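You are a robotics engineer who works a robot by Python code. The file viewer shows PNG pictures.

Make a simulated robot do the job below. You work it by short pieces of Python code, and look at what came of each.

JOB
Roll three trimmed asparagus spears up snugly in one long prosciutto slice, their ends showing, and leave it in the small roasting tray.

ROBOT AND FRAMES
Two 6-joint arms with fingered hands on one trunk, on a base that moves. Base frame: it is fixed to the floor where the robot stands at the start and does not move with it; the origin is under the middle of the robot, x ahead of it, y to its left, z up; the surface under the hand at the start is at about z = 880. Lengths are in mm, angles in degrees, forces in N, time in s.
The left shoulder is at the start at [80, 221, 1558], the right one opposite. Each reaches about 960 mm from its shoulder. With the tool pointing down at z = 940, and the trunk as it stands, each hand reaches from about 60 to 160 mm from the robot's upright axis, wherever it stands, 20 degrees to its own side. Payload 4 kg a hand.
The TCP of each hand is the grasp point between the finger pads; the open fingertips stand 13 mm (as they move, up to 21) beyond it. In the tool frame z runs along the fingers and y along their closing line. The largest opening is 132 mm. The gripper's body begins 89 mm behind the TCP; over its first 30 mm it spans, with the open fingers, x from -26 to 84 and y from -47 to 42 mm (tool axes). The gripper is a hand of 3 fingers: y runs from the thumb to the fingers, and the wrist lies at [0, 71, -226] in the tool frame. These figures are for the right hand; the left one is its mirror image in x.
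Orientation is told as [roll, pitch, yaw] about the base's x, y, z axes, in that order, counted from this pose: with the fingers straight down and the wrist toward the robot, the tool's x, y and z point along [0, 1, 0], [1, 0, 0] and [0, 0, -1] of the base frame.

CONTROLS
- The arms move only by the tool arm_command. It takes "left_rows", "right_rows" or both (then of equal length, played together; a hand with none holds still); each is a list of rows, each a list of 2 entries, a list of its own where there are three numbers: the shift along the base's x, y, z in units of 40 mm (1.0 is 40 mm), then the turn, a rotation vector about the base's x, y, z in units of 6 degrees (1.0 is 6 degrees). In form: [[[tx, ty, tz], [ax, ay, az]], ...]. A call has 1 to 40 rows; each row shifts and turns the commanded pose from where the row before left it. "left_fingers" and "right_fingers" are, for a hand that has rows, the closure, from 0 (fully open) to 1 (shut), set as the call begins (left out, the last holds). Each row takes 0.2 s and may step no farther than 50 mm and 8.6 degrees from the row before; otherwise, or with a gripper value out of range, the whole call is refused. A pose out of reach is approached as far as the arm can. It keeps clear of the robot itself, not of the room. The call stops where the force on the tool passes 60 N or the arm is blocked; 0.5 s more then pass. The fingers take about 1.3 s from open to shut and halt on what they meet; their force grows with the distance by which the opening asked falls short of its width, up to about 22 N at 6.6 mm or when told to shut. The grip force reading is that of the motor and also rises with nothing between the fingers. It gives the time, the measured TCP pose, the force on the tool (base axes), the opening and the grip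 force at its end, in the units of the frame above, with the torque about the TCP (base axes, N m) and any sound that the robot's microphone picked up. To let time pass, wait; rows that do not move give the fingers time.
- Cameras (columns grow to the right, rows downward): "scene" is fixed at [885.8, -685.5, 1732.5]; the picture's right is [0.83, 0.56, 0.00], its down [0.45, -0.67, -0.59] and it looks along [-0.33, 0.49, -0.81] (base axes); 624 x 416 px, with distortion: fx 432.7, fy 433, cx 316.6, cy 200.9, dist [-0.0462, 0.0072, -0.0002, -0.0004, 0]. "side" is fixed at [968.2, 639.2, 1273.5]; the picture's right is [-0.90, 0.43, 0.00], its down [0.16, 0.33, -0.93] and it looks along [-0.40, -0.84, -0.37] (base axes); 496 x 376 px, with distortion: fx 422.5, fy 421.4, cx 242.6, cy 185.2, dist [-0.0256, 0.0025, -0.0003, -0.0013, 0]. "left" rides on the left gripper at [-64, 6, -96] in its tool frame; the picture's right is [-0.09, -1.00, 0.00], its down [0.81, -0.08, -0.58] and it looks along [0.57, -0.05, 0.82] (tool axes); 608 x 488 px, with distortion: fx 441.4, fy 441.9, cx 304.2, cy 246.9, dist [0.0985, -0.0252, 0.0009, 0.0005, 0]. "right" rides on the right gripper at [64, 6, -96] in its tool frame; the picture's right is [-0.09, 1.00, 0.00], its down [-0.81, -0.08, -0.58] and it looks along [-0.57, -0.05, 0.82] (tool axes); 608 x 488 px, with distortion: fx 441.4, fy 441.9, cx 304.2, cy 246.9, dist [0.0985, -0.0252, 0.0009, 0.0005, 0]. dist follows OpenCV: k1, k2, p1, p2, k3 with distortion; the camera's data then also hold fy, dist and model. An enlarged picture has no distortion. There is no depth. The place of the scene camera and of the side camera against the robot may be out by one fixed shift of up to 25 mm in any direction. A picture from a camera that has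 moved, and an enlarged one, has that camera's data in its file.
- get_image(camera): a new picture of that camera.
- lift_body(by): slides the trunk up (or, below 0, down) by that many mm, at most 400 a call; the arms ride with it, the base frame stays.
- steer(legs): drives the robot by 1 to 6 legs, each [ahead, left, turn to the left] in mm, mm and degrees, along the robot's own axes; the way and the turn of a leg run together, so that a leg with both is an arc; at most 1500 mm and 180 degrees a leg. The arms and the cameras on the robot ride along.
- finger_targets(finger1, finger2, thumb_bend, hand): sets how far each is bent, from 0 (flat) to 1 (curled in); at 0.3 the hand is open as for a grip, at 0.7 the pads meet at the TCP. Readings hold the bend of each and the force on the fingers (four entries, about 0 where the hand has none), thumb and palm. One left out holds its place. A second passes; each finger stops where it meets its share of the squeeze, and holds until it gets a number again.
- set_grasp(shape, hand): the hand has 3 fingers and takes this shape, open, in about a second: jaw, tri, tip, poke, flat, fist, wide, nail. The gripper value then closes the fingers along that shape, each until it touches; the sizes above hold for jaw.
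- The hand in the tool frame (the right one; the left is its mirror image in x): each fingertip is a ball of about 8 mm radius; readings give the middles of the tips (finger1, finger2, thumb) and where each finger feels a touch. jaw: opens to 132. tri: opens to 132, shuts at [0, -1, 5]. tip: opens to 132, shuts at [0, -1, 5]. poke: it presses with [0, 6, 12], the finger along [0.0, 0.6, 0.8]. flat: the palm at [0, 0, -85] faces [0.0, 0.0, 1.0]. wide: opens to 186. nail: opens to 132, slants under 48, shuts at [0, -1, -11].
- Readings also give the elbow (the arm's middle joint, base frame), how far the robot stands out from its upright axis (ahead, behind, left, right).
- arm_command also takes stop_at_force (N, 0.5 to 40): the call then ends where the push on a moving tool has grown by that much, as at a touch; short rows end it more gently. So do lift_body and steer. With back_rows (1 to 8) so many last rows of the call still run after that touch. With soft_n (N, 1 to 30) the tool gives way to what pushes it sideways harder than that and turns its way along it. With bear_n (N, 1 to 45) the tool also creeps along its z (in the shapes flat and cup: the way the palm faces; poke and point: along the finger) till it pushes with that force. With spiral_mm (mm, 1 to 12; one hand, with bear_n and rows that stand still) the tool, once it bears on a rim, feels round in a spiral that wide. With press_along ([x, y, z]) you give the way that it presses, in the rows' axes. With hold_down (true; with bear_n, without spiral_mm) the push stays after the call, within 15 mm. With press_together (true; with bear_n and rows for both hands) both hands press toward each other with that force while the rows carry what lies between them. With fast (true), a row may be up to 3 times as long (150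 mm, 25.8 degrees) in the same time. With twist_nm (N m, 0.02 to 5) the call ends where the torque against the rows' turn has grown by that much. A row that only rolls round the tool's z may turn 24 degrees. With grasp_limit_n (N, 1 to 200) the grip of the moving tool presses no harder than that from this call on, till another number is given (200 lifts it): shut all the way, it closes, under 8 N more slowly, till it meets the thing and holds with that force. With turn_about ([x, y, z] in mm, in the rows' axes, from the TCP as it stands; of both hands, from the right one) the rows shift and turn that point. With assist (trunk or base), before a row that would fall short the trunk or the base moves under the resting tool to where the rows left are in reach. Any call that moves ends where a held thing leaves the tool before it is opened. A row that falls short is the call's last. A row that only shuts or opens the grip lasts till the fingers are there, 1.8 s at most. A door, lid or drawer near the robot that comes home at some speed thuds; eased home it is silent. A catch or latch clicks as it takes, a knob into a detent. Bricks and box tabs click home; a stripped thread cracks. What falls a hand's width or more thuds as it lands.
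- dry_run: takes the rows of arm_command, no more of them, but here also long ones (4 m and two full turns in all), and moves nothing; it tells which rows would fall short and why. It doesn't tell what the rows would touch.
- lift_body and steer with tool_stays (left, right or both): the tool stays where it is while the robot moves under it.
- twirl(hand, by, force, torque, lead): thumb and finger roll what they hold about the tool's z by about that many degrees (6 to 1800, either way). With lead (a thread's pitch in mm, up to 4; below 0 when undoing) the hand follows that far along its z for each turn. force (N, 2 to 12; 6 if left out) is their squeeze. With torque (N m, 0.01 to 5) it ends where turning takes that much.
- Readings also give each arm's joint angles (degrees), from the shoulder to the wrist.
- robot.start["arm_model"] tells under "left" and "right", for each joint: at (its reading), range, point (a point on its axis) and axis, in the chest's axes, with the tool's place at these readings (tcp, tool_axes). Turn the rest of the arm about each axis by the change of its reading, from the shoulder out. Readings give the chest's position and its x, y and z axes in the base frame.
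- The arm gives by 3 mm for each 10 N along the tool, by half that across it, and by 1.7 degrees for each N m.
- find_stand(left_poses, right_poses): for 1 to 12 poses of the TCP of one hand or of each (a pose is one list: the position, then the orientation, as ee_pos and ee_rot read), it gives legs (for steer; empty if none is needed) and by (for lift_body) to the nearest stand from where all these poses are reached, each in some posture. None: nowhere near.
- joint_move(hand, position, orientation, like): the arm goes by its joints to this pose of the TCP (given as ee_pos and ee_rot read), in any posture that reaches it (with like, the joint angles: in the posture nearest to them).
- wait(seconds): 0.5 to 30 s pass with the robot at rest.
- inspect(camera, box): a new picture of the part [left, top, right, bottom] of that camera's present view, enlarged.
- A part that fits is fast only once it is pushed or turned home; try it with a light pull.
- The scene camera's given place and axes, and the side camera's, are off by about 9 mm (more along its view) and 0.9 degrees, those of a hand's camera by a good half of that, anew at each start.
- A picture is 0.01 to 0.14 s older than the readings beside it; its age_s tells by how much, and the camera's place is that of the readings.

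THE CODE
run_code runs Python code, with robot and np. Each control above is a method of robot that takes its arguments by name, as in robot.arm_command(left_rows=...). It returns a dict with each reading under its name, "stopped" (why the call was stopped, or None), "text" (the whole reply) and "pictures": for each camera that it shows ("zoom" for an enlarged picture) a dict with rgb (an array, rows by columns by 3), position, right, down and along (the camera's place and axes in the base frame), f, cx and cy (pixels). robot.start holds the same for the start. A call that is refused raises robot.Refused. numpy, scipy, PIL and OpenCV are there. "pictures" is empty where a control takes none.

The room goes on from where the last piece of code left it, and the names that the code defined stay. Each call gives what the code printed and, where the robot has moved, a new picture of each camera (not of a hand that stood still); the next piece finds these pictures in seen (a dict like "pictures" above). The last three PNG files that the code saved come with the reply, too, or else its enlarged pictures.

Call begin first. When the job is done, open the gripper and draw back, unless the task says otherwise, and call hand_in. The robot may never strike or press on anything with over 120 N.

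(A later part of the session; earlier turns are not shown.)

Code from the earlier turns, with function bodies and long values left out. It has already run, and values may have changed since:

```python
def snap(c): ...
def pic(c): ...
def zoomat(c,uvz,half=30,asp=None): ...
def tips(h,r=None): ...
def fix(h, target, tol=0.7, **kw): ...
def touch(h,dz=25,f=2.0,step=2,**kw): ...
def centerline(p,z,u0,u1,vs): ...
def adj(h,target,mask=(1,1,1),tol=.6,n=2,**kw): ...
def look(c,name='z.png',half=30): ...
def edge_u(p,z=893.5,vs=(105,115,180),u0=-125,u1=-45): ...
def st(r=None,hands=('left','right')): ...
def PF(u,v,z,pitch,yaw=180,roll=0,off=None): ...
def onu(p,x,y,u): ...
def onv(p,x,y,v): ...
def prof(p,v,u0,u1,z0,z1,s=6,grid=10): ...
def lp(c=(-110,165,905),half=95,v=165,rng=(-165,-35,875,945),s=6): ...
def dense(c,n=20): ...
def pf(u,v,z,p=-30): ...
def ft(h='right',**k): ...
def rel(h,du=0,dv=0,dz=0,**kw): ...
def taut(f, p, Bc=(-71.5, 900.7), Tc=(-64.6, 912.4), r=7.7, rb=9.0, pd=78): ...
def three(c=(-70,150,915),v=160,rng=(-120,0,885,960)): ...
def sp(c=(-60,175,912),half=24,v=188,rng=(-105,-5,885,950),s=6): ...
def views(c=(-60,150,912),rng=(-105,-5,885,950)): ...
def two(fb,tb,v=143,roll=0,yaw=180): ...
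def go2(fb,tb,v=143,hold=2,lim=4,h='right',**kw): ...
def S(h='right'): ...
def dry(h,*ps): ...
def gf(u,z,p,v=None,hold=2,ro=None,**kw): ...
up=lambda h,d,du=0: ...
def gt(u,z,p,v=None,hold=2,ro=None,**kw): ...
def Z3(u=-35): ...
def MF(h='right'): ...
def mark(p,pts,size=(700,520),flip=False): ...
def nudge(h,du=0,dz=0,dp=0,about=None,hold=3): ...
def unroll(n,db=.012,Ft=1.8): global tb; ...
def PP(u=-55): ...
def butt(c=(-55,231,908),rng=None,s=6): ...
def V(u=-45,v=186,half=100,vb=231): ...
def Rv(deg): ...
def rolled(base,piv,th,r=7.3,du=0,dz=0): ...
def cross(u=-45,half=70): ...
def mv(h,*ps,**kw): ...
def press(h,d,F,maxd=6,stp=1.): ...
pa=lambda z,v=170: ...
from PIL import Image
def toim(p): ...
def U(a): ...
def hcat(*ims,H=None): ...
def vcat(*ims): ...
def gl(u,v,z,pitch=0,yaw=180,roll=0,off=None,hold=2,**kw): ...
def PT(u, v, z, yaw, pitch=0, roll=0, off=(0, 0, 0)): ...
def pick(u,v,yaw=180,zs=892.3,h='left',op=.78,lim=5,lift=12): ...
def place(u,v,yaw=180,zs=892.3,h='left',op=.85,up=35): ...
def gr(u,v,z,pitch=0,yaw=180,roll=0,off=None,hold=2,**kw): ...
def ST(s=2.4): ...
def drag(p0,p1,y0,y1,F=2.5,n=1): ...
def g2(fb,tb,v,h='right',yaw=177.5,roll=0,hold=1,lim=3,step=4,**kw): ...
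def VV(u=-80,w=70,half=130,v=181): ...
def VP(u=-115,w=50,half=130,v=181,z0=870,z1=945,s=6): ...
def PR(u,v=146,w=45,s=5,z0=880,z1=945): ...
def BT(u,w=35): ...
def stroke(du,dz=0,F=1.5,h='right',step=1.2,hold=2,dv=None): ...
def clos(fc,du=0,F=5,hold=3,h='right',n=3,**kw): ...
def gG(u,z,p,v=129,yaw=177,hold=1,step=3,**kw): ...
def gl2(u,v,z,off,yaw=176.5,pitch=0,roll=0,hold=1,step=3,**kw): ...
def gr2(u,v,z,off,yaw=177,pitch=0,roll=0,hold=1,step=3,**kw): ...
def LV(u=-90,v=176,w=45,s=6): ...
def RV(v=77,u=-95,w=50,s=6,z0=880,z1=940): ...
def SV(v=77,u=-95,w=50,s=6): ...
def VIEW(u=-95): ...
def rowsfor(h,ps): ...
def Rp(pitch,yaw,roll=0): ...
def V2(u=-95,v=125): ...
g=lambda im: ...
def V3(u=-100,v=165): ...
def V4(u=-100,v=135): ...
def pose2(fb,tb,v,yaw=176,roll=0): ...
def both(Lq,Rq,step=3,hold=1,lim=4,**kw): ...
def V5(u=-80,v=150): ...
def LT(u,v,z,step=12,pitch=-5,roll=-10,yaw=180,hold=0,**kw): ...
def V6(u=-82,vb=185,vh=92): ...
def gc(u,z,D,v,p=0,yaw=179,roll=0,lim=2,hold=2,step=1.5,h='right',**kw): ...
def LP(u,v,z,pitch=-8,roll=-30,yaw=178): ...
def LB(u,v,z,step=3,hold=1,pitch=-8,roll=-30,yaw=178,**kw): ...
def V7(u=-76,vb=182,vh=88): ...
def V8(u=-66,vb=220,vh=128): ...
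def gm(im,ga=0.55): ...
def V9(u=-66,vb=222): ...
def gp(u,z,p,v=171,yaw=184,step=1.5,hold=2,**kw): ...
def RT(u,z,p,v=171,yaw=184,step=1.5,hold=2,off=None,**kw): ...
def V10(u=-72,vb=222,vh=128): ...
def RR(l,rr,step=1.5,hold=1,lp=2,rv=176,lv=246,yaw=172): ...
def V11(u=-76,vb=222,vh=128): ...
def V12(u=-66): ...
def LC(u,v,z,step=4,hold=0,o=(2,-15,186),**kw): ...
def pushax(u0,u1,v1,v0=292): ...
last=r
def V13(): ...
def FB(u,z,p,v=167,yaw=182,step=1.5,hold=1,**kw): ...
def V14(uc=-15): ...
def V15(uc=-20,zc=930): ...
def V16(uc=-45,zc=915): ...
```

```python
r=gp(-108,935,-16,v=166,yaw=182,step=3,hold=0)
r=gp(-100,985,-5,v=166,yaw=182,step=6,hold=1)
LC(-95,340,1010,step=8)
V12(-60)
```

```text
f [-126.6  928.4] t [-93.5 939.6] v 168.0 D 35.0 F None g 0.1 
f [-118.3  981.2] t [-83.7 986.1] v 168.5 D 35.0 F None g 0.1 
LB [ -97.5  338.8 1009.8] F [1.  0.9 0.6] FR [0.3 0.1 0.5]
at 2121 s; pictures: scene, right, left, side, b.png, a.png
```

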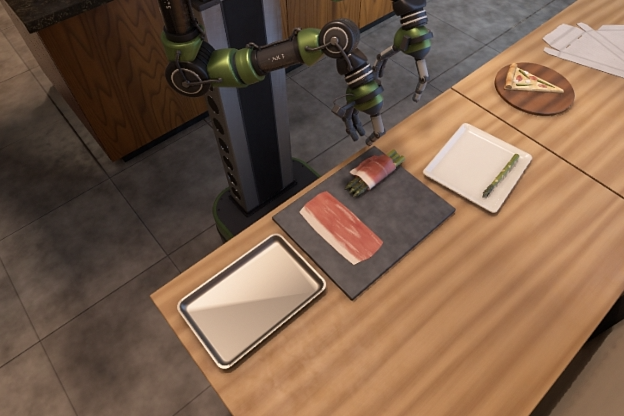

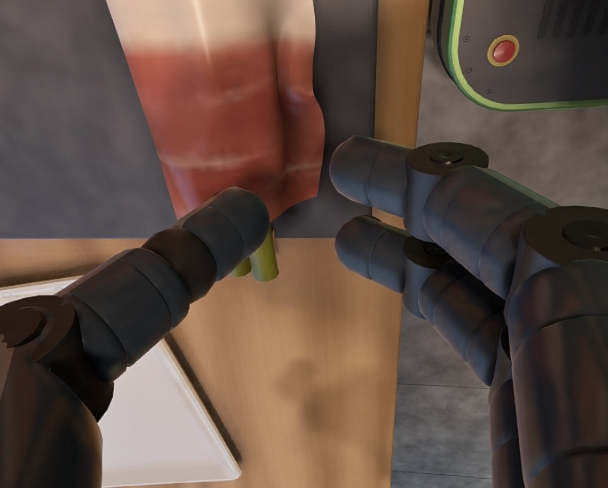

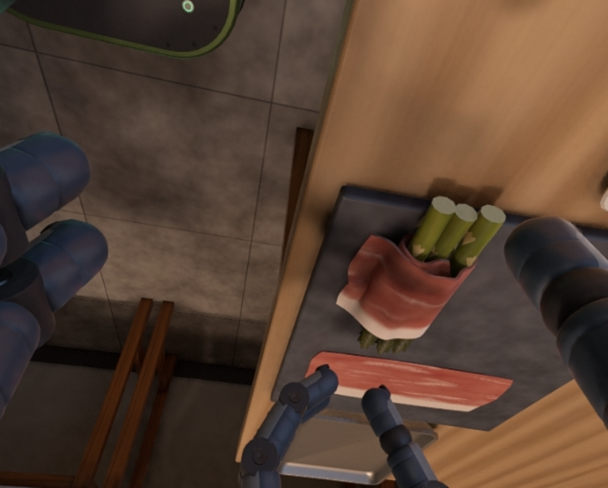

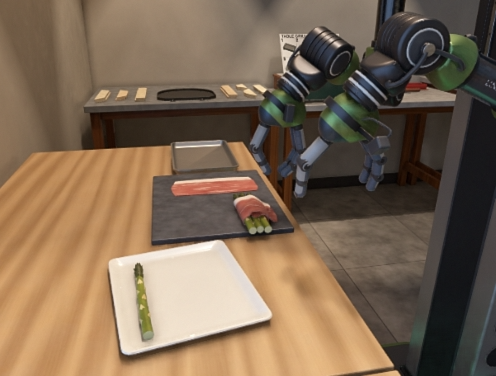

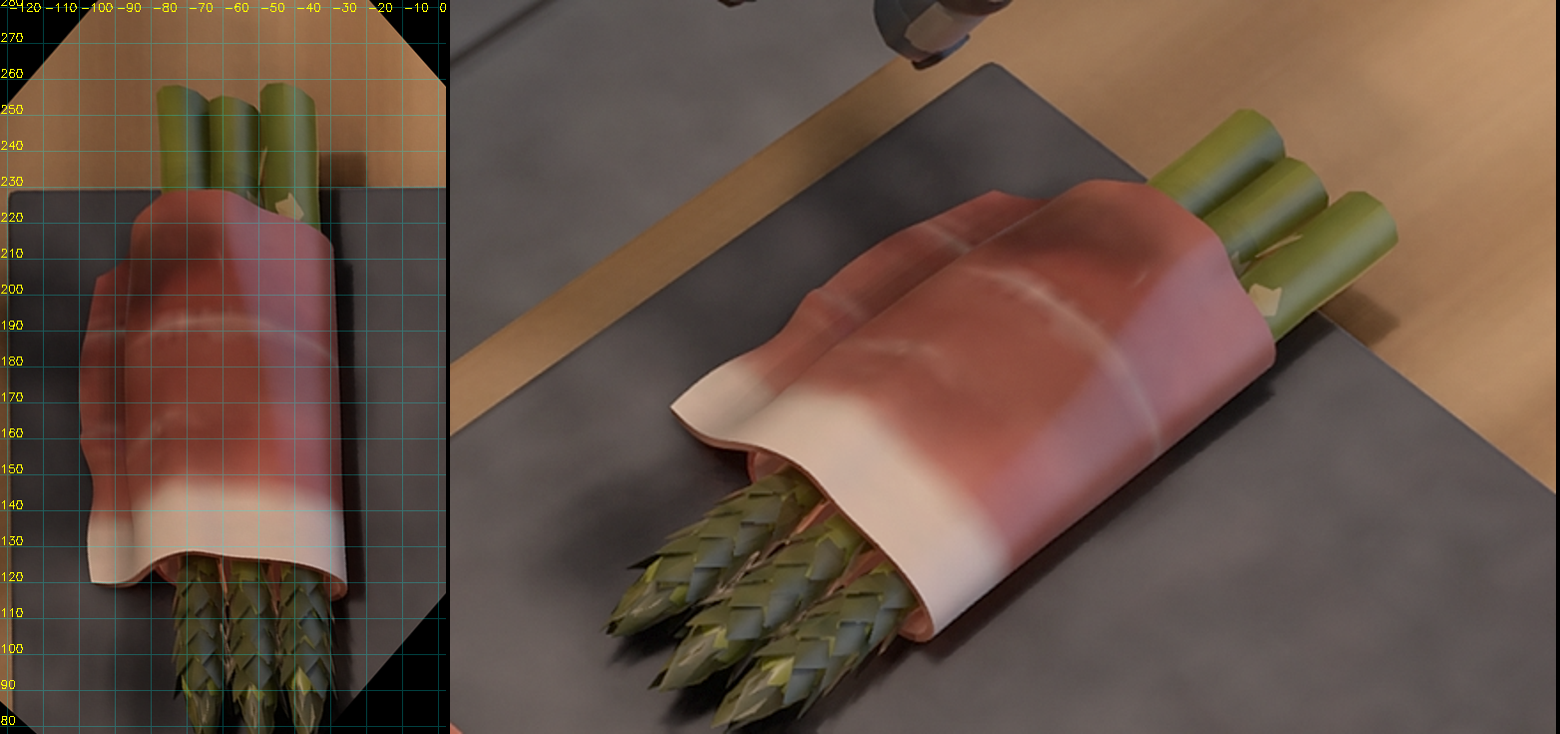

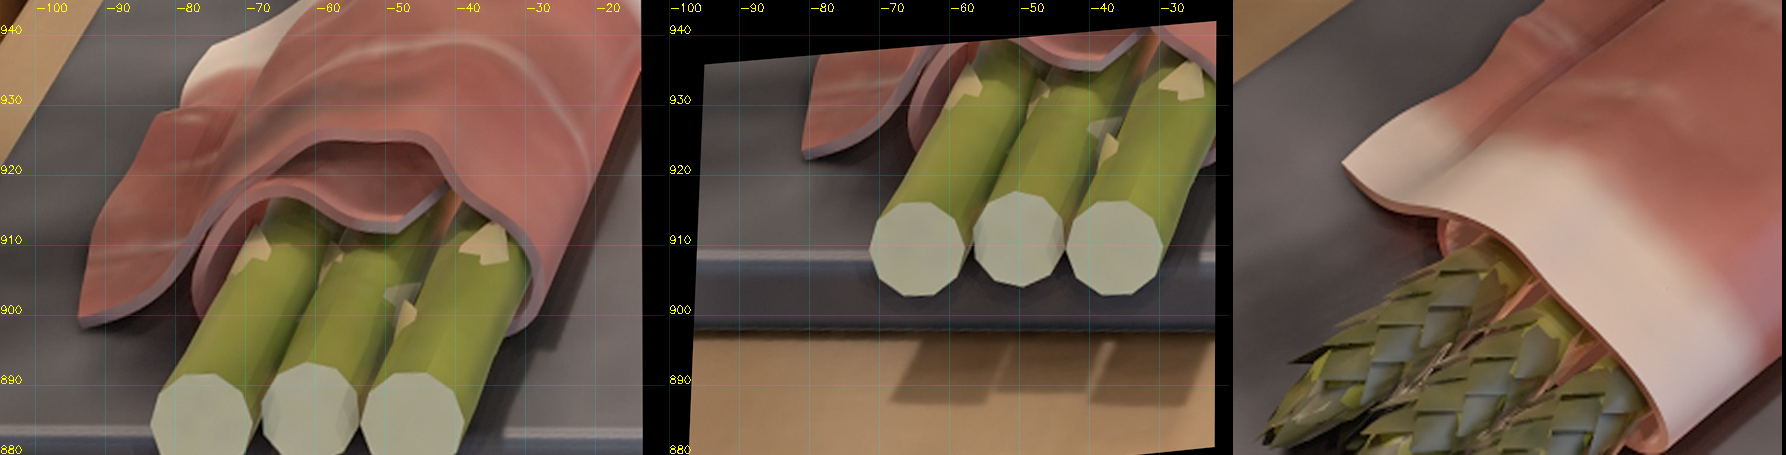

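```python
r=robot.set_grasp(shape='jaw',hand='right'); print(r['text'][:300])
last.update(r) if isinstance(last,dict) else None
r=g2((-97,960),(-4,980),170,yaw=182,hold=2,lim=8,step=6)
r=g2((-97,925),(-4,945),170,yaw=182,hold=2,lim=8,step=4)
print(tips('right').round(1))
V16(-66)
```

```text
clock: 2121.7
left_ee_pos: [550.1, 141.7, 1016.8]
left_ee_rot: [15.1, -1.8, 170.5]
left_ft_force: [0.1, 0.1, 0.2]
left_torque: [0.0, 0.01, 0.02]
left_width: 104.3
left_finger_force: 0.1
left_shape: jaw
left_bend: [0.39, 0.39, 0.38]
left_finger forces: [0.1, 0.1, 0.0, 0.1, 0.0, 0.0]
left_fingertips: 
f [-99.  957.4] t [ -5.4 977.5] v 172.5 p -12 F [ 0.1 -0.2 -0. ] ff [0.1 0.1 0. ] 
f [-98.3 924.6] t [ -4.7 944.7] v 169.8 p -12 F [-0.1  0.3 -0.3] ff [0.  0.  0.1] 
[[-97.4 155.  924.4]
 [-99.2 178.5 924.8]
 [ -4.7 169.8 944.7]]
at 2126 s; pictures: scene, right, side, a.png
```

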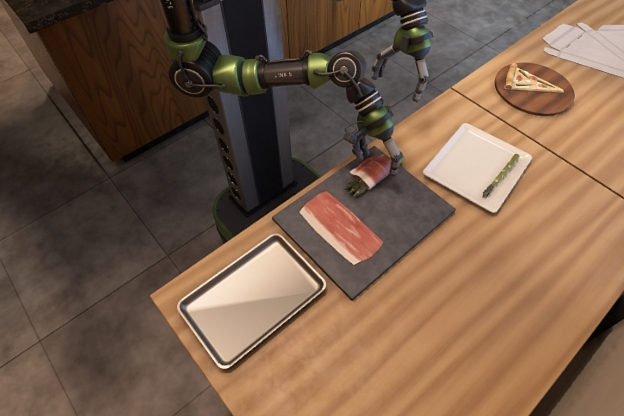

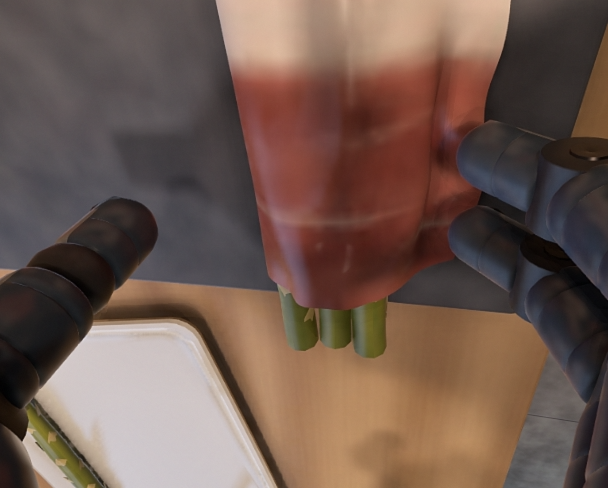

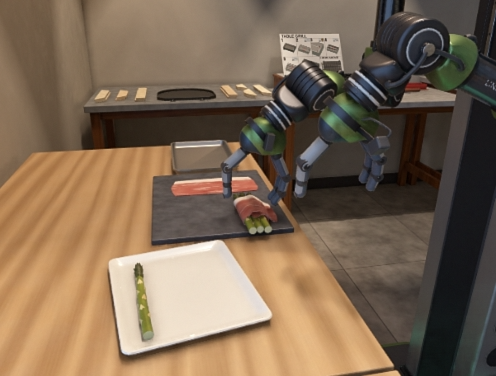

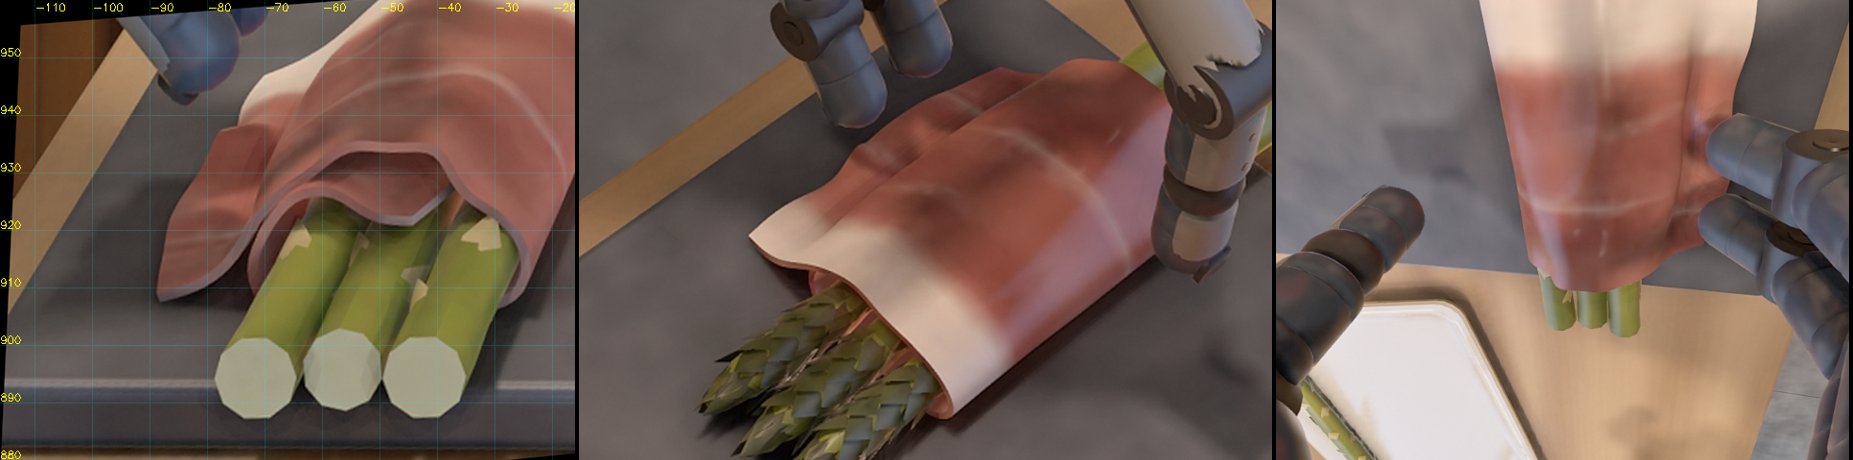

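```python
def TD(u,z,v=173,p=-5,D=95,hold=2,step=1.5,yaw=180):
    return g2((u,z),(u+D*np.cos(np.radians(p)),z-D*np.sin(np.radians(p))),v,yaw=yaw,hold=hold,lim=8,step=step)
TD(-90,945,hold=0,step=4);TD(-38,940,hold=1,step=4)
TD(-38,926)
print(tips('right').round(1))
for z in (923,921.5,920):
    r=TD(-38,z)
    if max(r['right_finger forces'][:2])>0.5: break
V16(-55)
```

```text
f [-90.2 943.2] t [  5.2 951.3] v 174.4 p -5 F [-0.5  0.2 -0.1] ff [0. 0. 0.] 
f [-39.7 937.8] t [ 55.8 945.6] v 172.3 p -5 F [-0.2  0.6  0.3] ff [0.  0.  0.1] 
f [-39.6 923.1] t [ 55.8 930.9] v 173.8 p -5 F [0.6 0.1 0.2] ff [0.  0.1 0.1] 
[[-39.1 161.6 922.9]
 [-40.2 185.1 923.4]
 [ 55.8 173.8 930.9]]
f [-41.  920.8] t [ 54.5 928.6] v 173.7 p -5 F [-0.5 -0.2  1.5] ff [0.1 0.  0. ] 
f [-40.7 920.9] t [ 54.8 928.3] v 173.4 p -5 F [-0.4  0.3  1.4] ff [0.1 0.  0. ] 
f [-39.8 920.4] t [ 56.1 927.5] v 174.3 p -5 F [-0.2  0.3  3.9] ff [0. 0. 0.]
at 2136 s; pictures: scene, right, side, a.png
```

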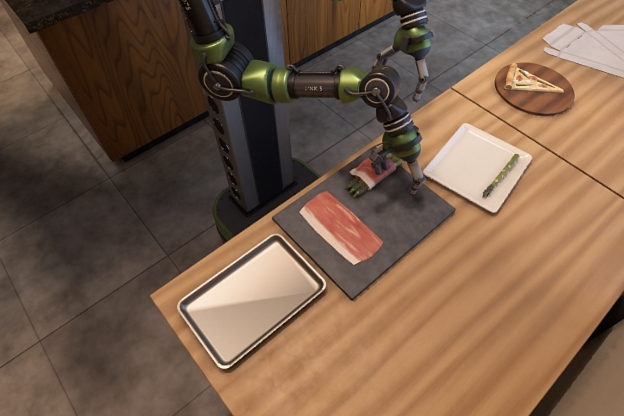

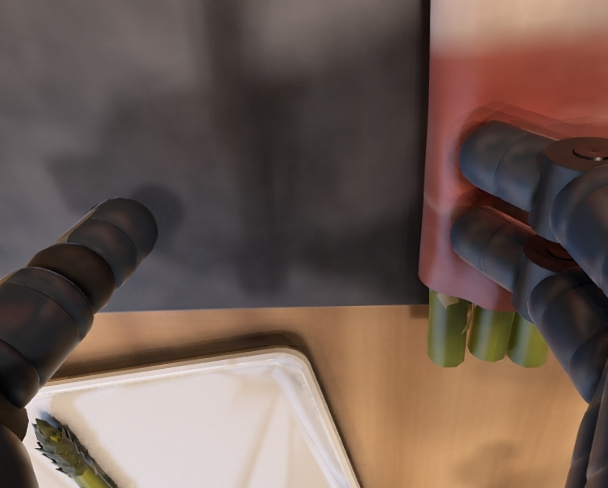

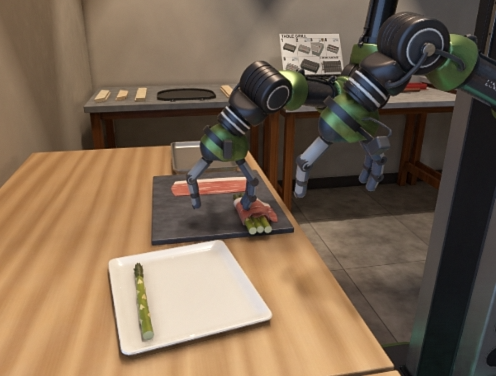

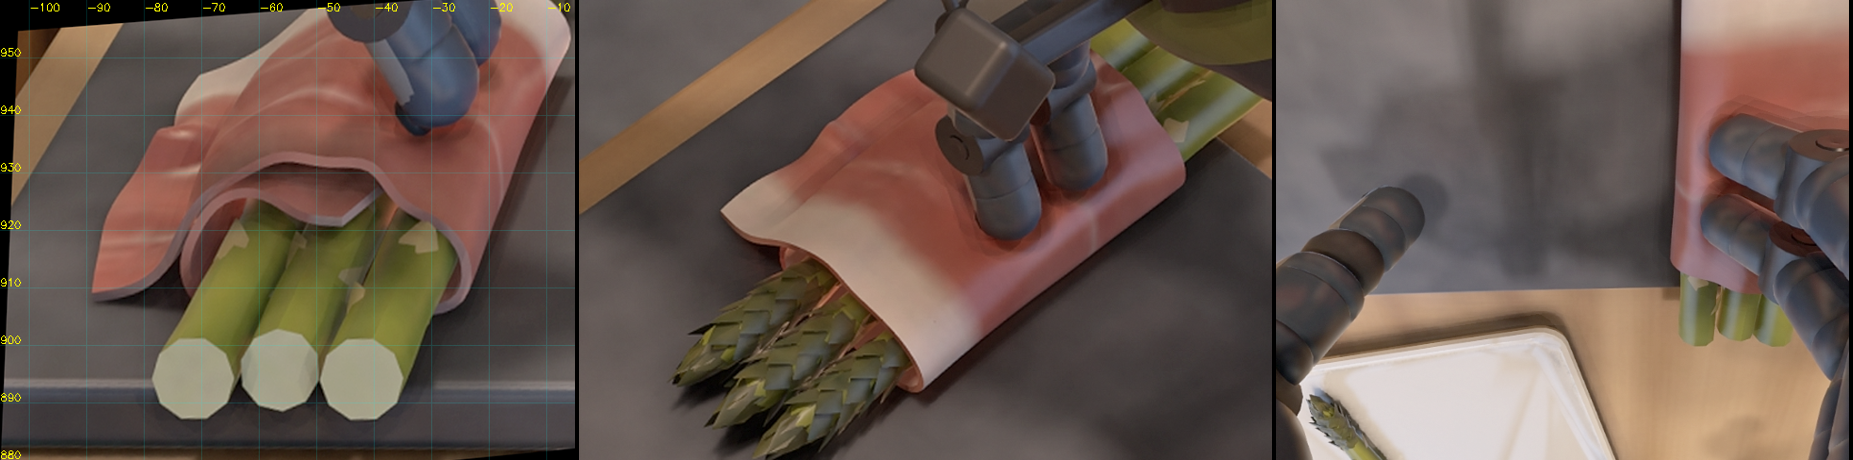

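```python
r=TD(-38,922)
for u in (-42,-46,-50):
    r=TD(u,922,step=1.0)
V16(-60)
```

```text
f [-39.3 921.1] t [ 56.1 927.8] v 174.3 p -5 F [-0.  -0.3  2.1] ff [0.  0.  0.1] 
f [-42.4 920.5] t [ 53.1 928.4] v 173.9 p -5 F [ 0.1 -0.4  1.6] ff [0.1 0.  0. ] 
f [-47.3 920.1] t [ 48.1 928. ] v 174.0 p -5 F [-0.1  0.1  0.8] ff [0. 0. 0.] 
f [-51.4 919.8] t [ 44.  927.7] v 174.3 p -5 F [ 0.2 -0.2  0.2] ff [0.1 0.1 0.1]
at 2141 s; pictures: scene, right, side, a.png
```

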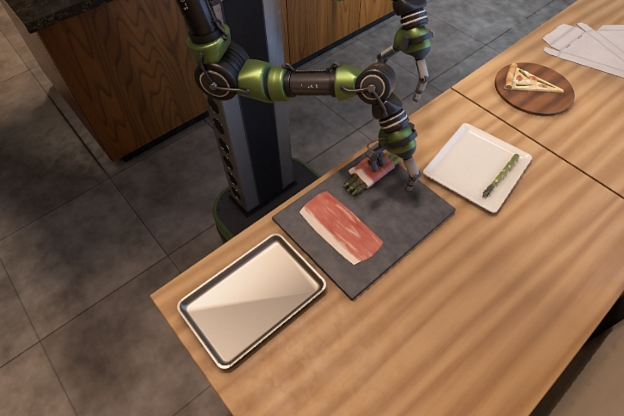

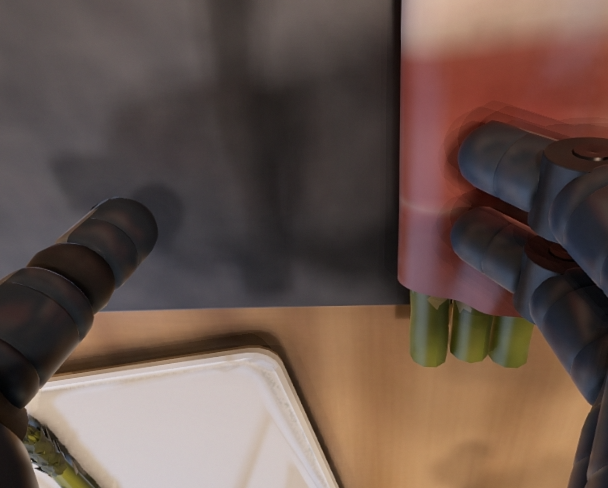

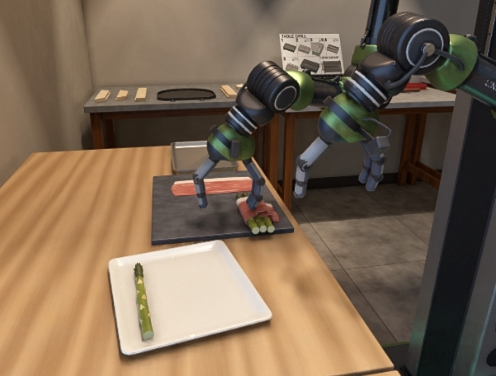

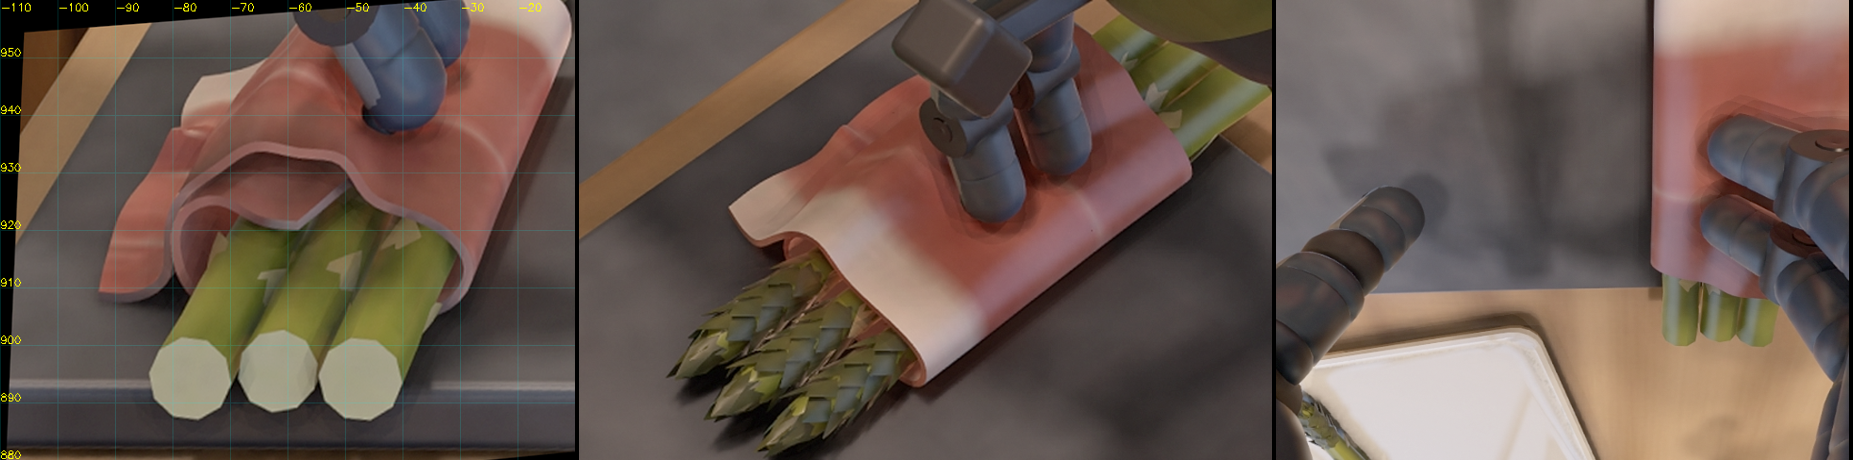

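```python
for u in (-55,-60,-64):
    r=TD(u,921.3,step=1.0)
V16(-68)
```

```text
f [-55.7 920.7] t [ 39.5 928.8] v 173.3 p -5 F [0.4 0.4 1.7] ff [0.1 0.1 0. ] 
f [-61.7 919.3] t [ 33.8 927.4] v 174.1 p -5 F [ 0.5 -0.6  2.3] ff [0.  0.1 0. ] 
f [-66.  919.6] t [ 29.5 927.3] v 174.2 p -5 F [0.7 0.1 2.7] ff [0.  0.1 0.1]
at 2146 s; pictures: scene, right, side, a.png
```

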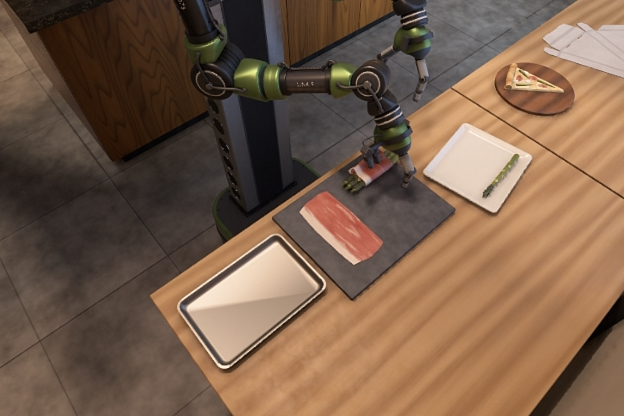

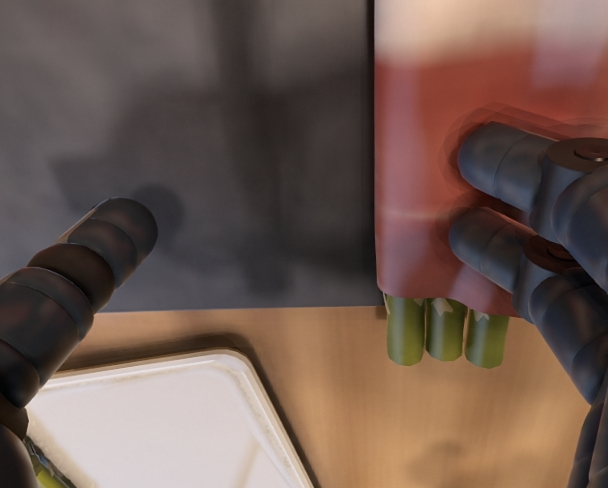

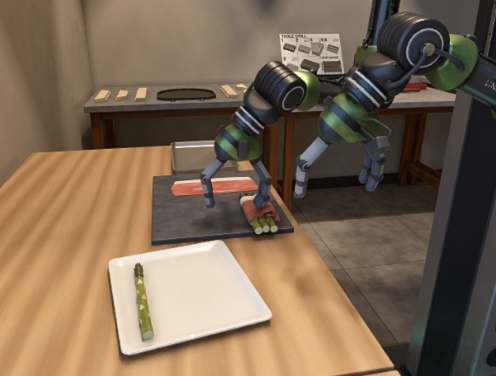

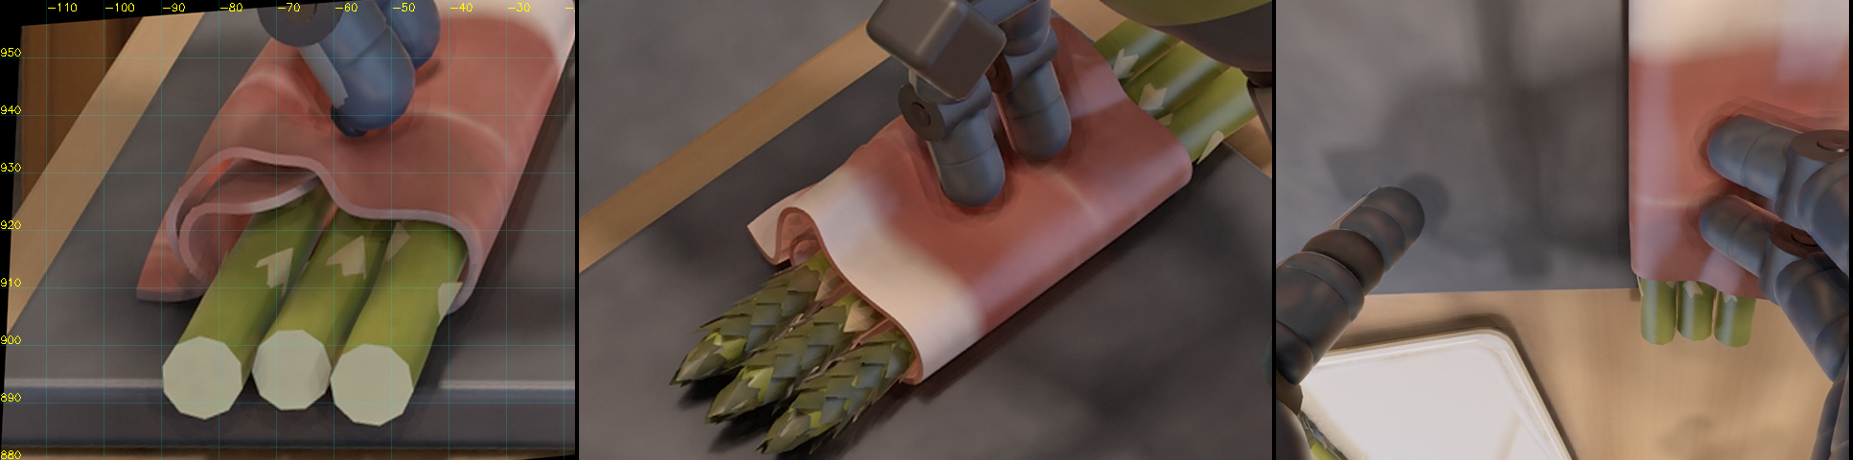

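```python
r=TD(-64,930,step=1.5,hold=0)
r=TD(-60,975,step=5,hold=1)
V12(-72)
p_=snap('left')
Image.fromarray(gm(zoomat('left',(-80,215,905),70)['rgb'],.7)).save('c.png')
```

```text
f [-66.4 927.9] t [ 29.1 936. ] v 175.0 p -5 F [-0.9  0.2  0.3] ff [0.  0.  0.1] 
f [-62.3 971.6] t [ 33.1 979.5] v 173.3 p -5 F [0.  0.2 0.4] ff [0.  0.1 0. ]
at 2150 s; pictures: scene, right, side, b.png, a.png, c.png
```

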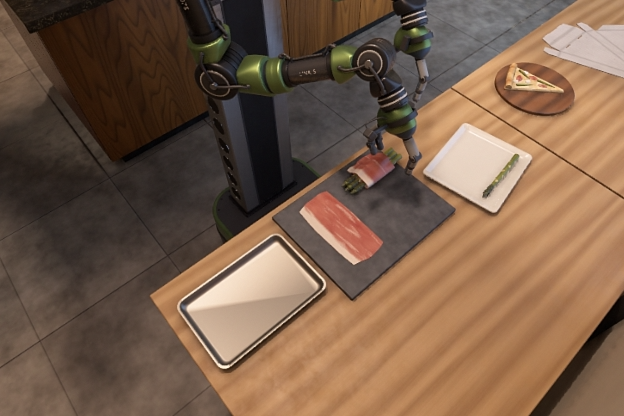

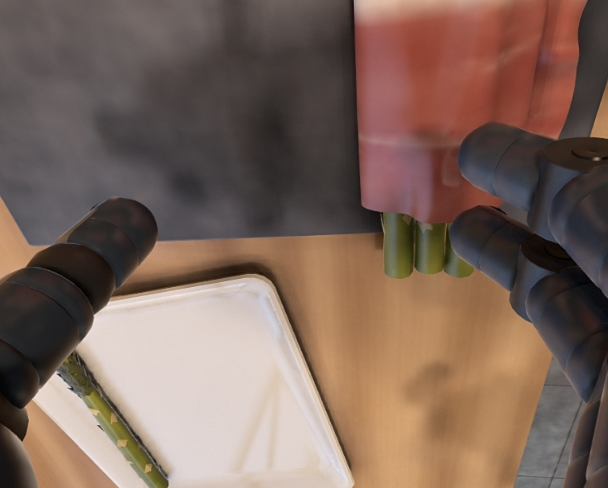

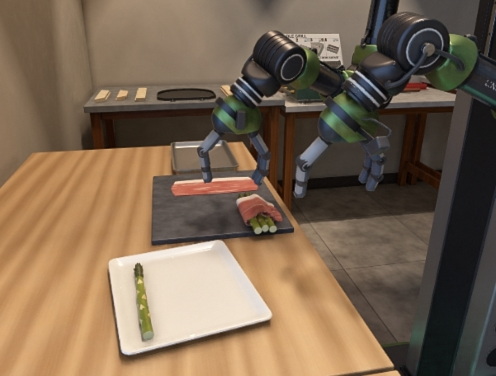

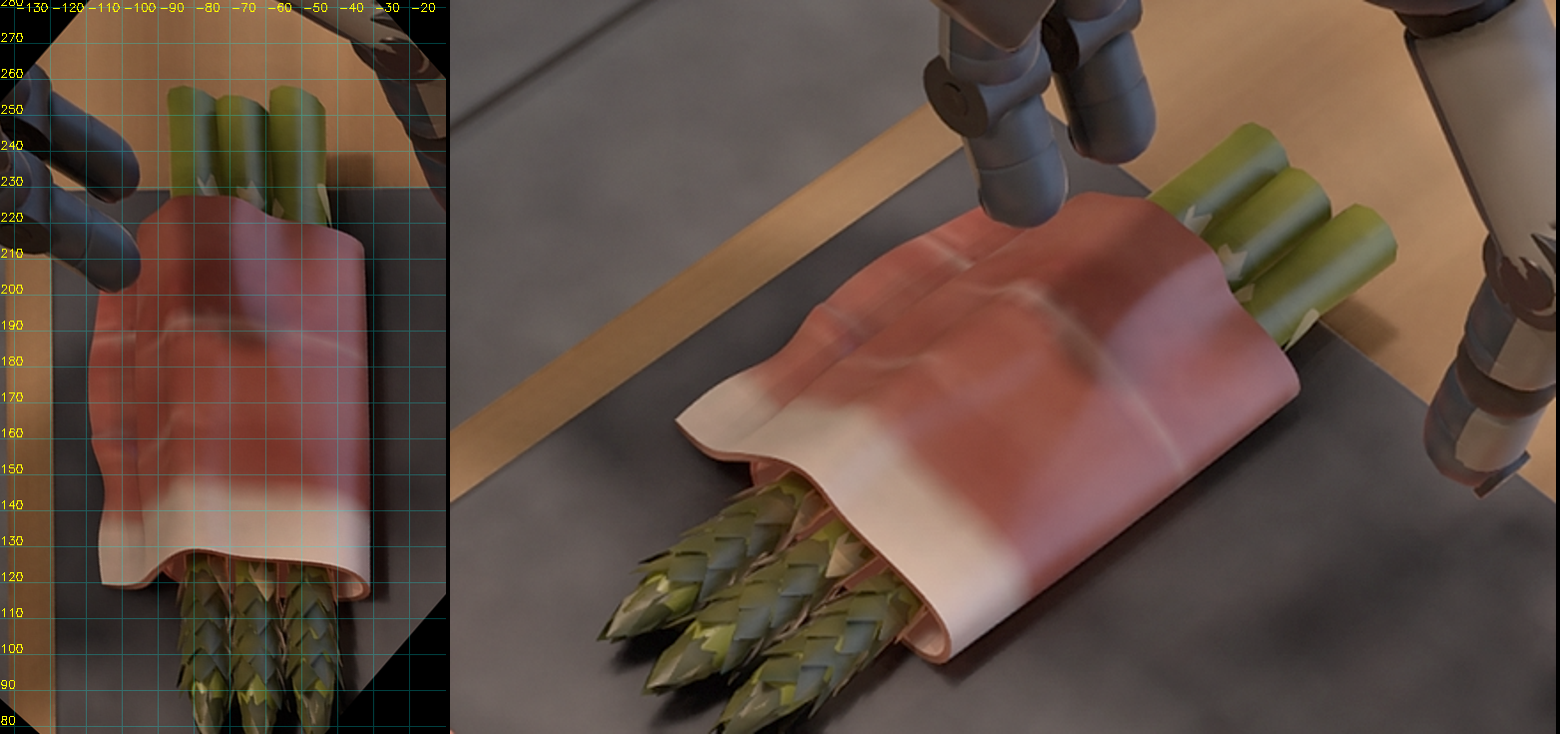

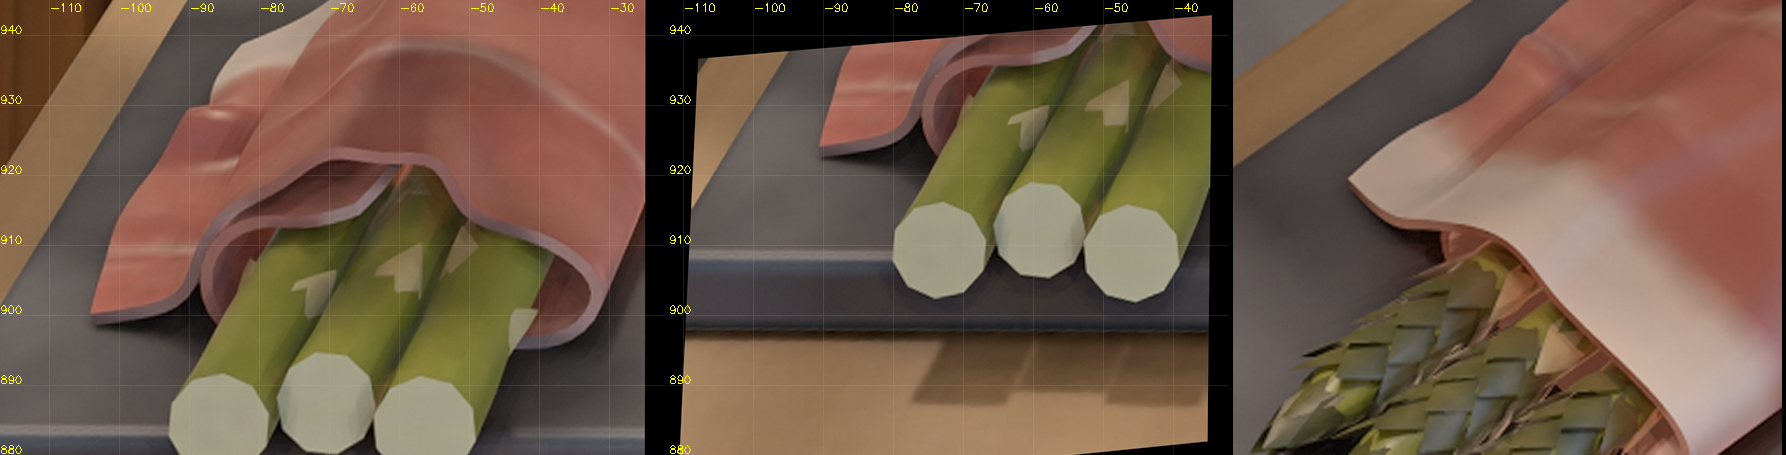

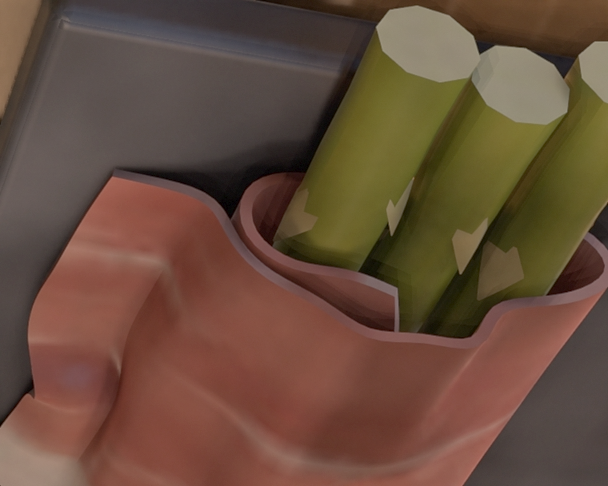

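```python
r=robot.set_grasp(shape='tip',hand='right'); last.update(r)
r=gp(-110,965,-15,v=167,yaw=182,step=5,hold=4,fingers=0.82,grasp_limit_n=8)
def TB(u,z,p,v=167,yaw=182,step=1.5,hold=2,**kw):
    ft=np.array(last['right_fingertips']); off=ft[2].copy()
    r=mv('right',PT(u,v,z,yaw,p,0,off=off),hold=hold,quiet=True,step=step,**kw)
    t=tips('right');print('f',t[:2].mean(0).round(1),'t',t[2].round(1),'F',MF('right'),'ff',np.round(r['right_finger forces'],1)[[0,1,4]],(r['stopped'] or '')[:40]);return r
r=TB(-98,925,-15,step=4)
print(last['right_fingertips'])
def V17(uc=-95):
    b_=zoomat('side',(uc,190,905),22); c_=zoomat('scene',(uc+10,160,903),30)
    hcat(prof(b_,170,uc-45,uc+55,880,945,s=6),gm(c_['rgb'],.8),gm(snap('right')['rgb'],.7),H=430).save('a.png')
    Image.fromarray(gm(zoomat('left',(uc+5,190,900),80)['rgb'],.65)).save('c.png')
V17()
```

```text
f [-132.8  956.7] t [-92.9 967.6] v 169.6 D 41.5 F [-0.3 -0.1 -0.2] g 0.0 
f [-141.   165.6  913.8] t [-101.1  166.7  924.7] F [-0.1  0.6 -0.2] ff [0. 0. 0.] 
[[12.0, 19.8, 4.7], [-12.1, 20.7, 5.6], [0.1, -21.2, 4.7]]
at 2159 s; pictures: scene, right, side, a.png, c.png
```

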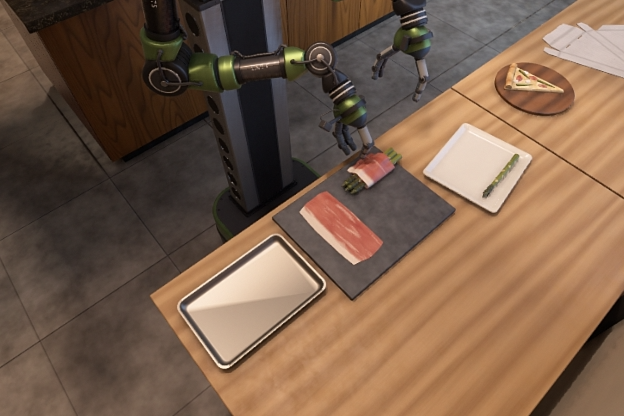

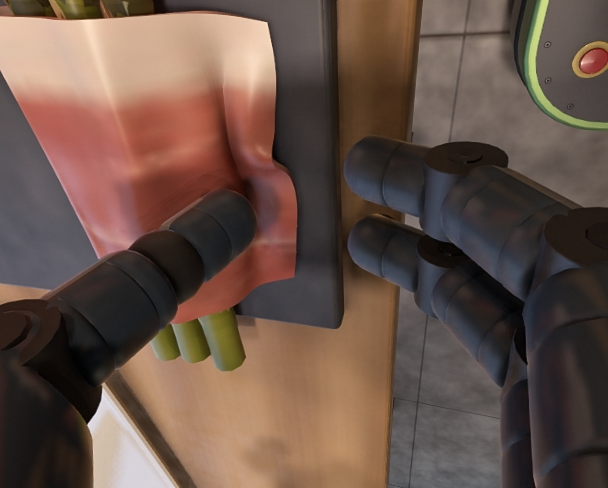

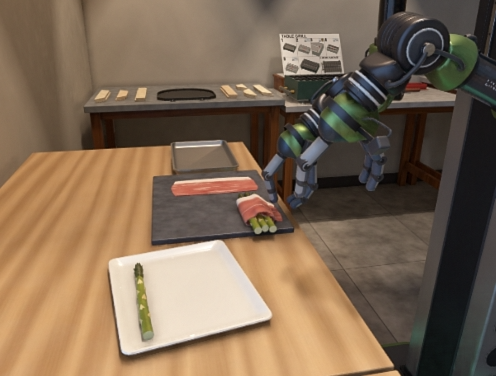

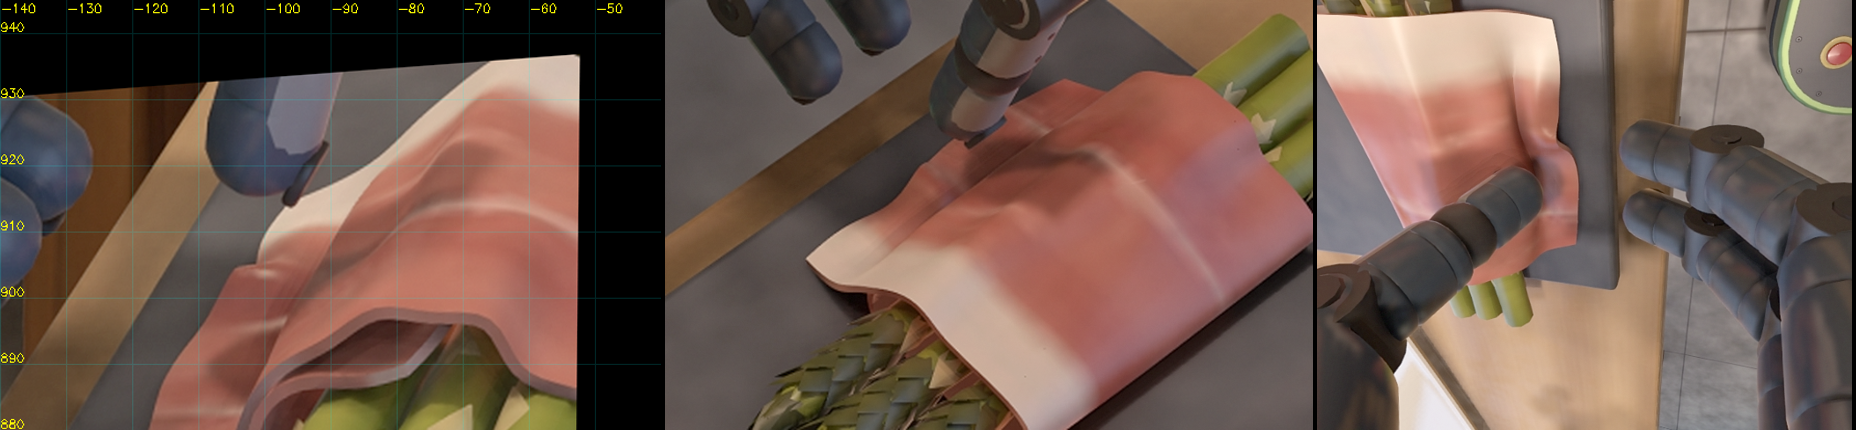

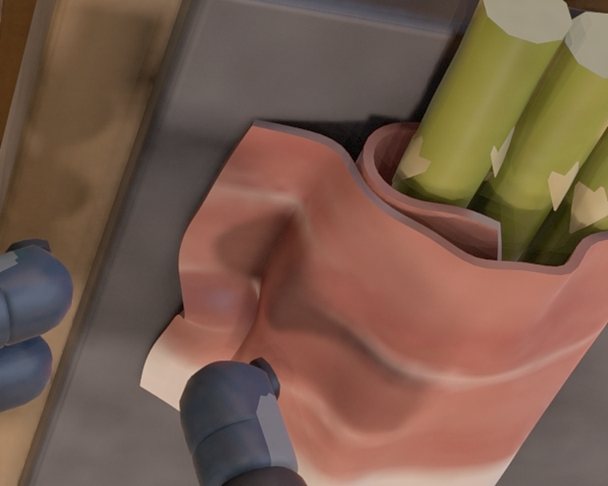

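```python
r=TB(-96,914,-15,step=2,hold=1)
r=TB(-96,909,-15)
r=TB(-96.5,906.5,-15)
V17()
```

```text
f [-137.3  167.7  902.7] t [-97.3 168.8 913.6] F None ff [0.  0.  0.1] 
f [-137.7  167.7  897.2] t [-97.7 168.8 908.1] F [ 0.2  0.4 -0.1] ff [0. 0. 0.] 
f [-140.   166.7  894.7] t [-100.   167.8  905.6] F [ 0.4  0.2 -0.1] ff [0. 0. 0.]
at 2162 s; pictures: scene, right, side, a.png, c.png
```

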